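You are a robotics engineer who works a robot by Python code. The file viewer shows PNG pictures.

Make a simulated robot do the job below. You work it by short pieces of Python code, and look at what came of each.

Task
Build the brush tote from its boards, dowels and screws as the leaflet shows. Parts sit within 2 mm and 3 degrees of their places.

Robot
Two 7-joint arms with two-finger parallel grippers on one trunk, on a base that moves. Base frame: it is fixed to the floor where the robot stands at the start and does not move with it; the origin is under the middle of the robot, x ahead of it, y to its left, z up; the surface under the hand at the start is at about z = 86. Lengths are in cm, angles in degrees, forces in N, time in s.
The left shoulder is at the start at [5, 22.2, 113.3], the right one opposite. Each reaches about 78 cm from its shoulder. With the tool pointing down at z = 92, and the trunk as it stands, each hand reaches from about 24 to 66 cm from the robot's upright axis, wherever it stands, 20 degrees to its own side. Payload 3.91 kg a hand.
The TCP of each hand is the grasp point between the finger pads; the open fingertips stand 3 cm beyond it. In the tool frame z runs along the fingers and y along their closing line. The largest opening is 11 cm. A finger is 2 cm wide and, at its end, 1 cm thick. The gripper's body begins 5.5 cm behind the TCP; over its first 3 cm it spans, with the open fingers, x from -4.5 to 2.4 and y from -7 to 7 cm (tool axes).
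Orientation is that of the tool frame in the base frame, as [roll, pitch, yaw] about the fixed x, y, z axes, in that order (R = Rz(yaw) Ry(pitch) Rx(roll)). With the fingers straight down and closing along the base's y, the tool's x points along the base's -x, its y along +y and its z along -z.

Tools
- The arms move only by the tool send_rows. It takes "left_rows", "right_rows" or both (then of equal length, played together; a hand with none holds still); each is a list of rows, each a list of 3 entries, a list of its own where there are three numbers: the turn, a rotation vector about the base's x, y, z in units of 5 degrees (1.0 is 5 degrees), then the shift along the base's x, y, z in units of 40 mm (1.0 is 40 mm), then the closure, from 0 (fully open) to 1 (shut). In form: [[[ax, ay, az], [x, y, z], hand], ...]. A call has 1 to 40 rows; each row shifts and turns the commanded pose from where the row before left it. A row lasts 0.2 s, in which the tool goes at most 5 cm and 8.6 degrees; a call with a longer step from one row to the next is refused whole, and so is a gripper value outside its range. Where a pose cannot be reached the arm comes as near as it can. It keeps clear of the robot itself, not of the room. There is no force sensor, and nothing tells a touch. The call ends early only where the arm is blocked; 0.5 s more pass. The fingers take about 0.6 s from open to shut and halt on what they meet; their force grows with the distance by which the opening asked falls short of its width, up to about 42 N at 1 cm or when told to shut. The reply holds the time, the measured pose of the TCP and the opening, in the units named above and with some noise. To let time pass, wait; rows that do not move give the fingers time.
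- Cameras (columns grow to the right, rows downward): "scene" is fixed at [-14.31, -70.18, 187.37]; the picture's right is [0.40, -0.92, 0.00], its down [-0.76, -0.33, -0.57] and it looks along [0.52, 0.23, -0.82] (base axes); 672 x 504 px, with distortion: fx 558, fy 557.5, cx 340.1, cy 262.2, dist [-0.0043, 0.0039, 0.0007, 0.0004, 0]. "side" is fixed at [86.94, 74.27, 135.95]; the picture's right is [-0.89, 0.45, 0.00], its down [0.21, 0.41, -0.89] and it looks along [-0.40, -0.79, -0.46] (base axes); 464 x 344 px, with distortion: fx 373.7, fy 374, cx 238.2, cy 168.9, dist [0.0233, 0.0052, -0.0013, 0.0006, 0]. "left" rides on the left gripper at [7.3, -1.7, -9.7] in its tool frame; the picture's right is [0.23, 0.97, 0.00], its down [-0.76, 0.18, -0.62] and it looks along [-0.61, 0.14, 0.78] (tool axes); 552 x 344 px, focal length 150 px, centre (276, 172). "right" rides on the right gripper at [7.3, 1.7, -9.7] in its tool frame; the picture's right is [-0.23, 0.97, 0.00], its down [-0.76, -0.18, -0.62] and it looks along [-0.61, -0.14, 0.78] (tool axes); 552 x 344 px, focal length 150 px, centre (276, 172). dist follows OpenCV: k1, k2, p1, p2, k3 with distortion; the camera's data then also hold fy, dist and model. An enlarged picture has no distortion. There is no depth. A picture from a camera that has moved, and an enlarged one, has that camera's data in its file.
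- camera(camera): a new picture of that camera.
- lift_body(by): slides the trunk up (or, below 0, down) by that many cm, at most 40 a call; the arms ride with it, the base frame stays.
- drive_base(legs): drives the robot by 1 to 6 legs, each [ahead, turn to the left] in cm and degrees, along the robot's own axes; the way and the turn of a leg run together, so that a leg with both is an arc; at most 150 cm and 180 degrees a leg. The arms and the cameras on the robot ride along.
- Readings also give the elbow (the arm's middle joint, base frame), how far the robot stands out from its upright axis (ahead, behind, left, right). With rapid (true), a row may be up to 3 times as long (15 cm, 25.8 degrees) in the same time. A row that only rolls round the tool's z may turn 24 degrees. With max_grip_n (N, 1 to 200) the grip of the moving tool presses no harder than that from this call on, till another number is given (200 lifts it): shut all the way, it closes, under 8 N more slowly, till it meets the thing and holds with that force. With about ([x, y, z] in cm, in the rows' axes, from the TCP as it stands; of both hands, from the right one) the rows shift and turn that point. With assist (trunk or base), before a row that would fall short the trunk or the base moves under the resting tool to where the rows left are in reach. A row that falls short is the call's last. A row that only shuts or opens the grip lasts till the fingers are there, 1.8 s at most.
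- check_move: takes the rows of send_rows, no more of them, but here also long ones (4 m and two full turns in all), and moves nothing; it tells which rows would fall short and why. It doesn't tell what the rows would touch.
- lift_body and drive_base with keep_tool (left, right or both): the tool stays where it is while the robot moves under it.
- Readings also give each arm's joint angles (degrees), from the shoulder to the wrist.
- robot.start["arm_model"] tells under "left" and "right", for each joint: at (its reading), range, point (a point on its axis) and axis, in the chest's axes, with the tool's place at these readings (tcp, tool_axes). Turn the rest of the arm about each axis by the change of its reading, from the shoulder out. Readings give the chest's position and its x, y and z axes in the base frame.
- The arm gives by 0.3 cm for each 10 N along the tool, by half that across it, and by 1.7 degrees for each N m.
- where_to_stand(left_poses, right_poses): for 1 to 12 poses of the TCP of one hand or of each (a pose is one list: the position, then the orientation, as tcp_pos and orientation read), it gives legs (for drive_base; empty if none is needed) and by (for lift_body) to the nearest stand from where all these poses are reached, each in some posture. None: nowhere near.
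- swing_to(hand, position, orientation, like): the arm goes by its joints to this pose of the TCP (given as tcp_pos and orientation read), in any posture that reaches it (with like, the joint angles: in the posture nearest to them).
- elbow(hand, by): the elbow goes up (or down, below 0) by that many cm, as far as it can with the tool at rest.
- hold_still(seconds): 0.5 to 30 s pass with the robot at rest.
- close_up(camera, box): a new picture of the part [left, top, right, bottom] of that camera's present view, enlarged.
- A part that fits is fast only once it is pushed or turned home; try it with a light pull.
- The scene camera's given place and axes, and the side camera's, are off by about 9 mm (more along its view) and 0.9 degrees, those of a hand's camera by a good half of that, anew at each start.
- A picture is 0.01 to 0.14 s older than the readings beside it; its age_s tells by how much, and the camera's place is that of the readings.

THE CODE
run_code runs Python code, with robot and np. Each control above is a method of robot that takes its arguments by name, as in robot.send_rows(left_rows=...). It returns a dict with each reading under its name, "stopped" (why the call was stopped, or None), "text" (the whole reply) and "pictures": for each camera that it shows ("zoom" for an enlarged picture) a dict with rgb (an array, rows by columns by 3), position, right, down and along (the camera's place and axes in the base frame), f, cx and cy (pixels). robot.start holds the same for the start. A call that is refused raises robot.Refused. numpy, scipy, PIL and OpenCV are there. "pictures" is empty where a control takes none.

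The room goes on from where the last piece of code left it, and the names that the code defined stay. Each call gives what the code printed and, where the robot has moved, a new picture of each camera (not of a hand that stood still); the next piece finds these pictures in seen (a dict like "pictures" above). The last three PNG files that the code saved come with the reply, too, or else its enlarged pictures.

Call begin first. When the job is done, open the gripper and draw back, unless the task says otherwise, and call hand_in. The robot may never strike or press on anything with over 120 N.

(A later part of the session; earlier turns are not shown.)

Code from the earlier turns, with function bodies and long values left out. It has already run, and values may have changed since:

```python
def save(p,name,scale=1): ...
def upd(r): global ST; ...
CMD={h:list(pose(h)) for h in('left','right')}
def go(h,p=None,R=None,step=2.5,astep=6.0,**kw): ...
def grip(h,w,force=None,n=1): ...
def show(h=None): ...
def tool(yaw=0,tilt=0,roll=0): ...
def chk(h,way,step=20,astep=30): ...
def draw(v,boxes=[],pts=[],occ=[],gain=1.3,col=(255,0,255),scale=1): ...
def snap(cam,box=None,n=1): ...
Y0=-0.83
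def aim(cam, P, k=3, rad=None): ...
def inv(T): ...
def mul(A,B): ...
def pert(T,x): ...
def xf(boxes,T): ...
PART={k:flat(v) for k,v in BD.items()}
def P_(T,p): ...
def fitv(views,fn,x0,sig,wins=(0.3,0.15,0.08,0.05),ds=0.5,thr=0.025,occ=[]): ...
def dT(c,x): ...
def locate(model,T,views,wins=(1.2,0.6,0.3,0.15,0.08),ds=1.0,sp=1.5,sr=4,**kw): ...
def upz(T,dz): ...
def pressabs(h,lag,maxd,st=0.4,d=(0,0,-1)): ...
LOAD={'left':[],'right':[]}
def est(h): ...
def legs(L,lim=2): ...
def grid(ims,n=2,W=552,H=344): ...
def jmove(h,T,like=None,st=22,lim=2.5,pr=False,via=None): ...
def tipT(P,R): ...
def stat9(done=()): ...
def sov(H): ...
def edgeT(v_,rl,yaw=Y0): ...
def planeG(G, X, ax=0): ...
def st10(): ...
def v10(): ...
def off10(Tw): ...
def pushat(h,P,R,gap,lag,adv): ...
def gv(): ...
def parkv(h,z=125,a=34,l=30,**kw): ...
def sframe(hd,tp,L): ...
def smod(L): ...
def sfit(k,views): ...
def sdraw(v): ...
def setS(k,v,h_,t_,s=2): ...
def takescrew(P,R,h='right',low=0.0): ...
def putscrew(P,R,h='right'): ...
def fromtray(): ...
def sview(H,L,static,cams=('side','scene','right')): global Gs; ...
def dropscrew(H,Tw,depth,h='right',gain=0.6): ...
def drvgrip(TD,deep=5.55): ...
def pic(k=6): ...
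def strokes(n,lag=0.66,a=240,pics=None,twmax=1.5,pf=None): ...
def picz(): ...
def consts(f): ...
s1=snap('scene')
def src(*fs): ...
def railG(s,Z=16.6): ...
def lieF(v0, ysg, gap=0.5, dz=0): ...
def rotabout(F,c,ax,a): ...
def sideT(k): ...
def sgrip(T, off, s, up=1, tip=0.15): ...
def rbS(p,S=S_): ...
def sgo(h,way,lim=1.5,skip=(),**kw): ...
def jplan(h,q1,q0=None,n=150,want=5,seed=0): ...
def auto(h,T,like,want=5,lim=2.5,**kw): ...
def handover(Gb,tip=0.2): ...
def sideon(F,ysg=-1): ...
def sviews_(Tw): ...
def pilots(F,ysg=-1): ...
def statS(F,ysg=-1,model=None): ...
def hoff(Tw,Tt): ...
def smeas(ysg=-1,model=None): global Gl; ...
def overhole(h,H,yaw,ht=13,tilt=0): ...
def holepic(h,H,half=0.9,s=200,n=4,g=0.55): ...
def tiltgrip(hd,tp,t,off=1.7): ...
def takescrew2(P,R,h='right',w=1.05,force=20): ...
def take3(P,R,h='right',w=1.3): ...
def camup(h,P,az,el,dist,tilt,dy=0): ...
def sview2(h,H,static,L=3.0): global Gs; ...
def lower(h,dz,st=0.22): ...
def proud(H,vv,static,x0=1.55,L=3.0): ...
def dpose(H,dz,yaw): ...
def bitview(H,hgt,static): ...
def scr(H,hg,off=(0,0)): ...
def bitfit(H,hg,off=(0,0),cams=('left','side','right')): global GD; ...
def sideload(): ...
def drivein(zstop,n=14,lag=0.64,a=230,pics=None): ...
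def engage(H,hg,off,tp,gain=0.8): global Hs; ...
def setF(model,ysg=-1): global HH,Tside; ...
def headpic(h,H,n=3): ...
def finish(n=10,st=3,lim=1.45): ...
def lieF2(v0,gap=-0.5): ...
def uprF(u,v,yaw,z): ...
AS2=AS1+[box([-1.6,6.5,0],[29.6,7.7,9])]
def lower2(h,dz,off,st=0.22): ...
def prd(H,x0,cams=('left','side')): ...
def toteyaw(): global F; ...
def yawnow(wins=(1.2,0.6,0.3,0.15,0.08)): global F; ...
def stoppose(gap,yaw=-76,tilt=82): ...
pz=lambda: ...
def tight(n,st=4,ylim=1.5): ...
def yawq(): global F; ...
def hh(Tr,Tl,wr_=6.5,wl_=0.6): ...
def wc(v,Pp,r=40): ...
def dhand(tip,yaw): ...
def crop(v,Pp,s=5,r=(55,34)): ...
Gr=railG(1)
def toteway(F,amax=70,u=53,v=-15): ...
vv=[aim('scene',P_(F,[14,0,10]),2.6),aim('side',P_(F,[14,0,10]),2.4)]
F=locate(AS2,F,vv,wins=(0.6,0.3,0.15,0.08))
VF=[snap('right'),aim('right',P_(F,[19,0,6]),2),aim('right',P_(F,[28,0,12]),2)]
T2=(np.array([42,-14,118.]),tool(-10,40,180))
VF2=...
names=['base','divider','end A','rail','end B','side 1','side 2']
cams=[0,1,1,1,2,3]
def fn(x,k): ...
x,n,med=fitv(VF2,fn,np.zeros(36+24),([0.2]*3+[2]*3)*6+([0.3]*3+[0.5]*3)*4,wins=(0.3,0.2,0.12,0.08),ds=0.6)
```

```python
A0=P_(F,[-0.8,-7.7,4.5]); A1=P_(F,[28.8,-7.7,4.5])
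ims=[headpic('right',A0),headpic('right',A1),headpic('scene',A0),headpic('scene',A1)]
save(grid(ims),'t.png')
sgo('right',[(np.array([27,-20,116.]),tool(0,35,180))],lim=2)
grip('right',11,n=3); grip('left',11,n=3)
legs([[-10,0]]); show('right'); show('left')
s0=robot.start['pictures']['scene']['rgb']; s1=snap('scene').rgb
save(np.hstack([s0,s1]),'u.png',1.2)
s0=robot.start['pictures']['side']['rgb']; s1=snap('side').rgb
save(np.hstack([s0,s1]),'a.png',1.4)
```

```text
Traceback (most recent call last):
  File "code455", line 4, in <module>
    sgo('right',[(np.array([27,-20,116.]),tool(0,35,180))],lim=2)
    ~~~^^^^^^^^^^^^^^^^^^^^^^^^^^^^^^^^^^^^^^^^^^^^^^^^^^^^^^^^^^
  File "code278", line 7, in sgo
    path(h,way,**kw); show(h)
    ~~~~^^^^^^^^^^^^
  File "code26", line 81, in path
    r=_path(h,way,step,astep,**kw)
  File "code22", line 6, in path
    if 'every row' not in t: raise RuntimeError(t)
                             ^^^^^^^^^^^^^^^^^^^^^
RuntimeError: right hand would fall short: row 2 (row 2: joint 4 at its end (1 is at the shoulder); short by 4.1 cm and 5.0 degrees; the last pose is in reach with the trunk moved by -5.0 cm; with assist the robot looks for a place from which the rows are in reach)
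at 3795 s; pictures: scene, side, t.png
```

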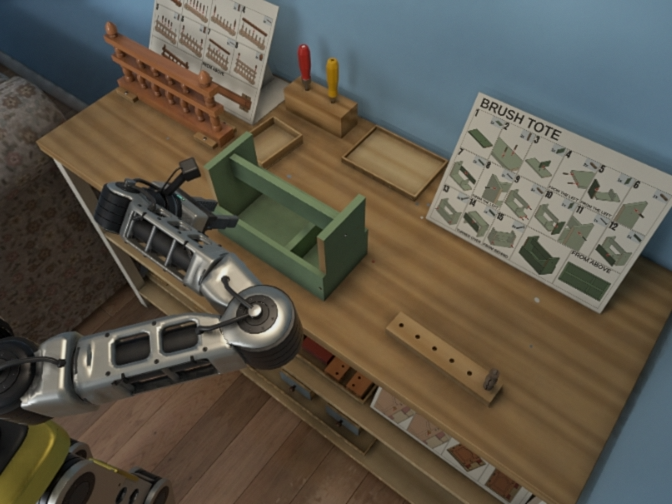

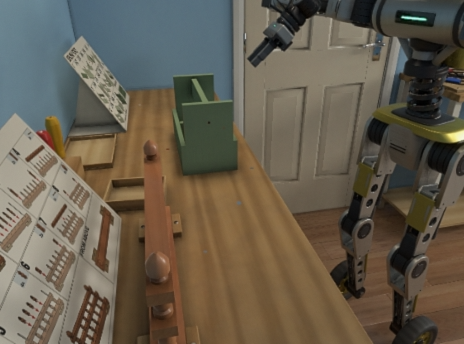

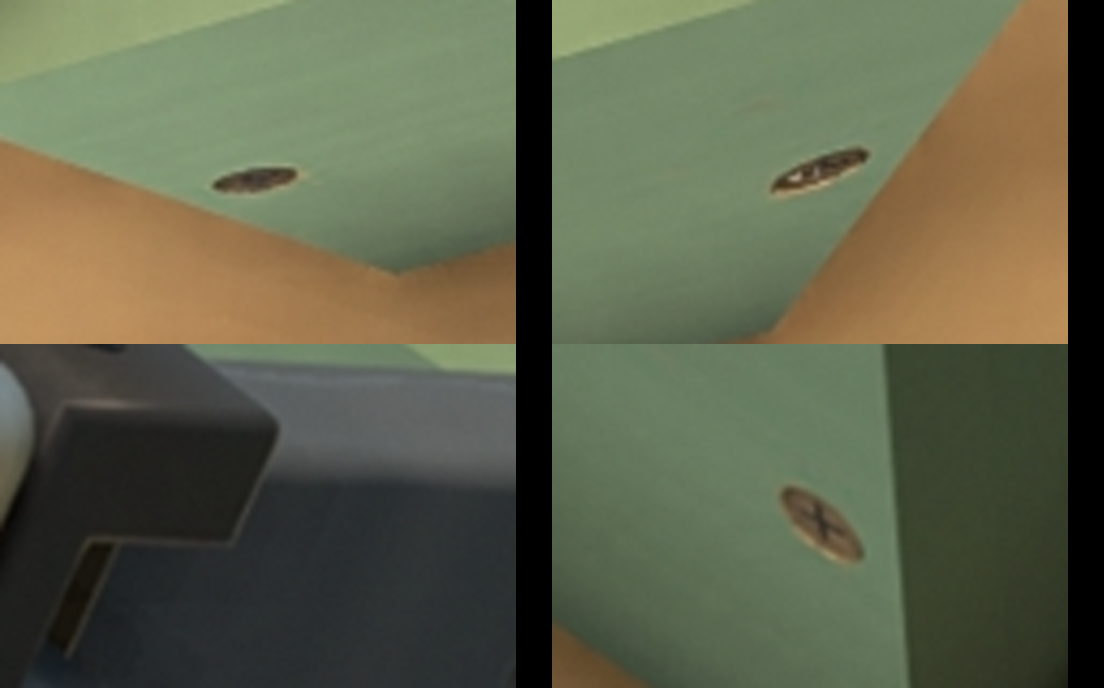

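```python
legs([[-7,0]])
grip('right',11,n=3); grip('left',11,n=3); show('right'); show('left')
upd(robot.hold_still(seconds=2.0))
s0=robot.start['pictures']['scene']['rgb']; s1=snap('scene').rgb
save(np.hstack([s0,s1]),'u.png',1.2)
s0=robot.start['pictures']['side']['rgb']; s1=snap('side').rgb
save(np.hstack([s0,s1]),'a.png',1.4)
```

```text
(np.float64(15.564571354241327), 'base')
base [-19.4  -5.   15.4]
right [ 29.15 -17.76 114.45] err [-0.02  0.15  0.42] [0. 0. 0.] w 11.01 q [101  61 -94 135  53 -93 -88]
left [  5.97  33.07 127.5 ] err [ 0.04  0.01 -0.03] [0. 0. 0.] w 11.01 q [ 150   66 -116  112  -61  105   45]
at 3802 s; pictures: scene, right, left, side, u.png, a.png
```

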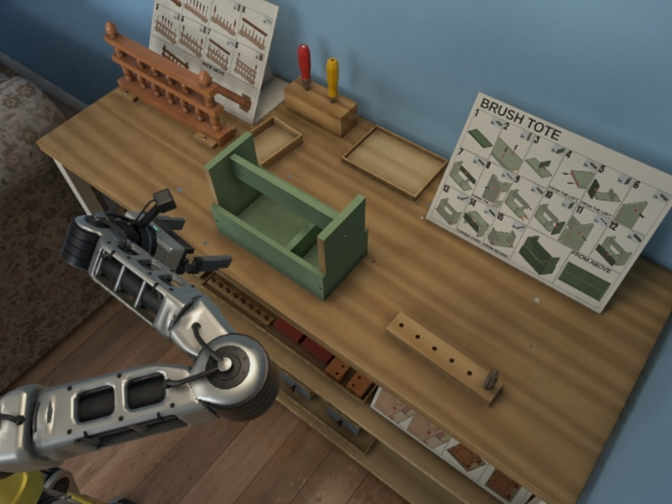

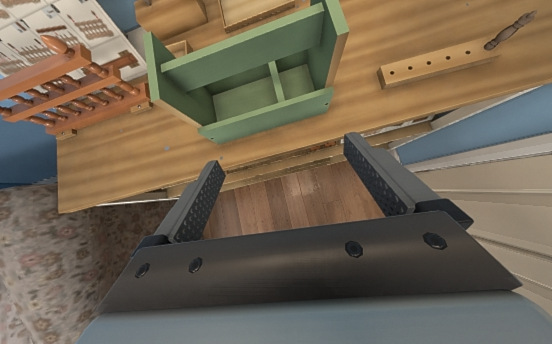

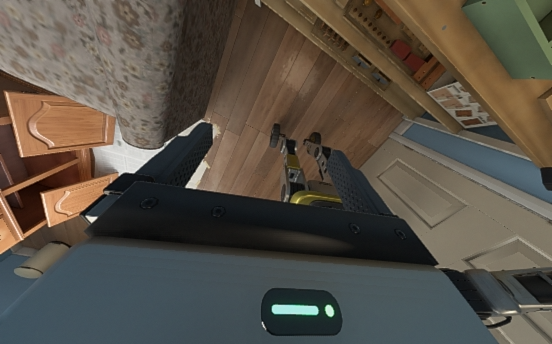

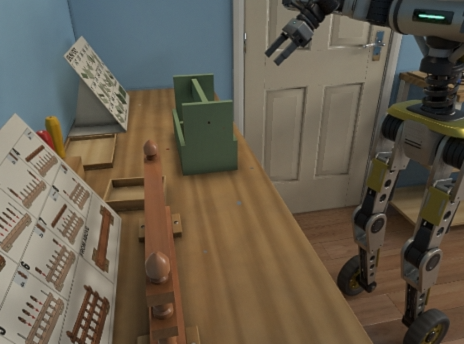

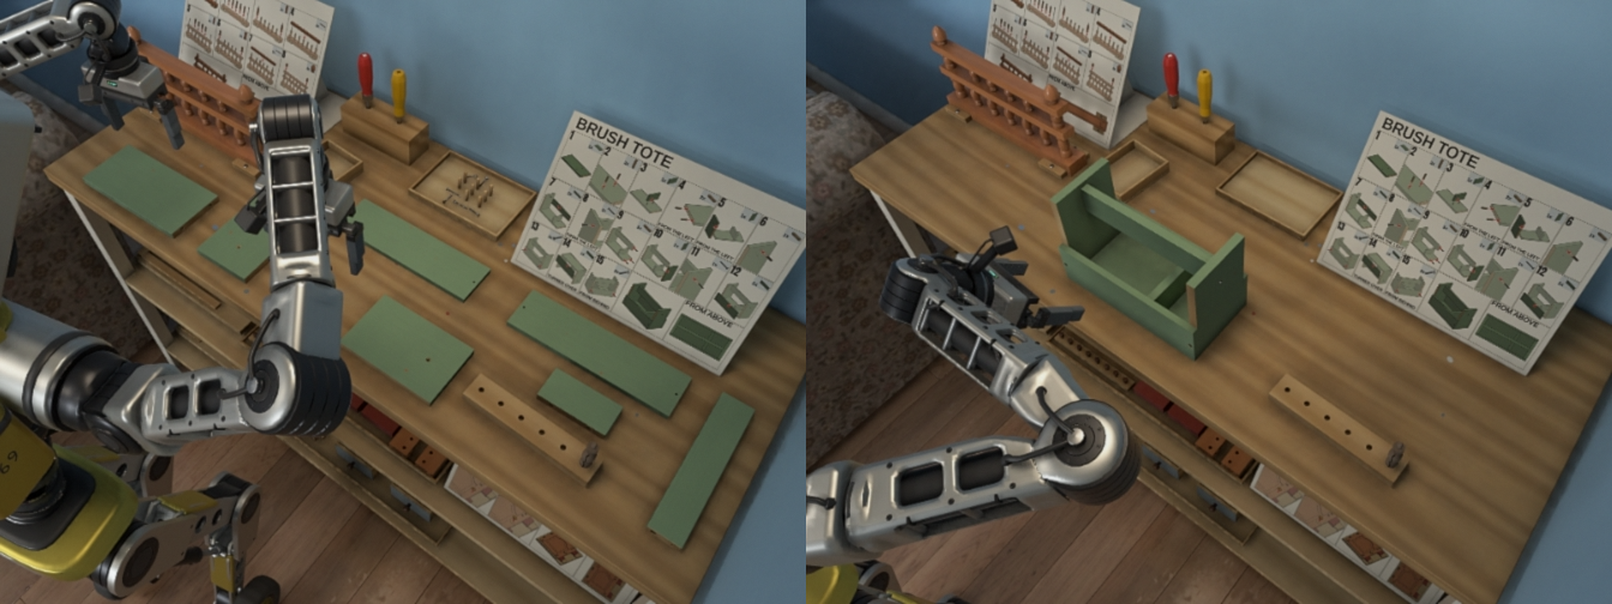

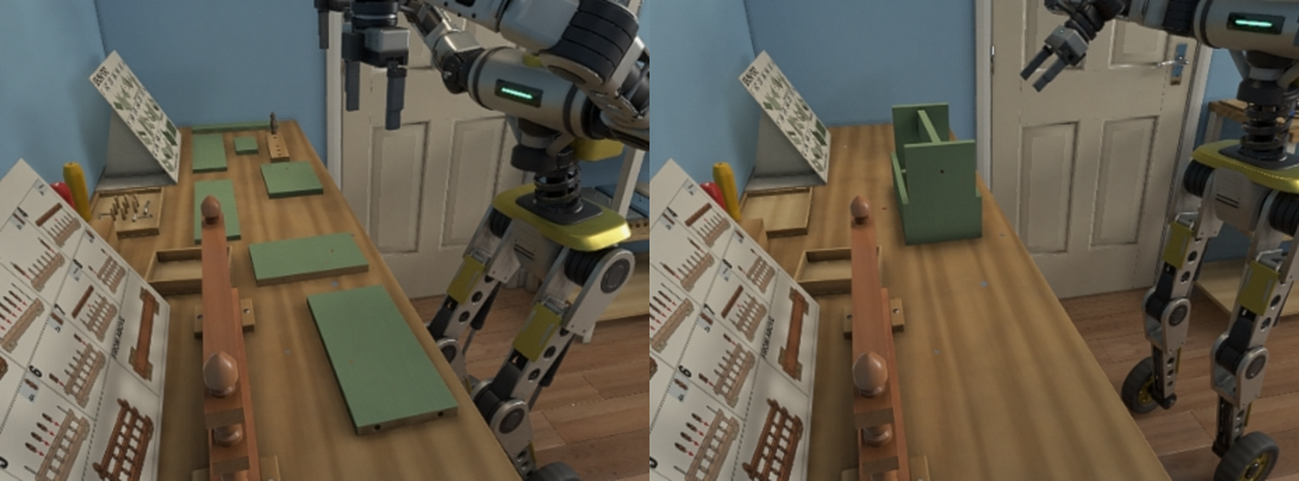

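Request:
hand_in()

```text
Handed in.
```

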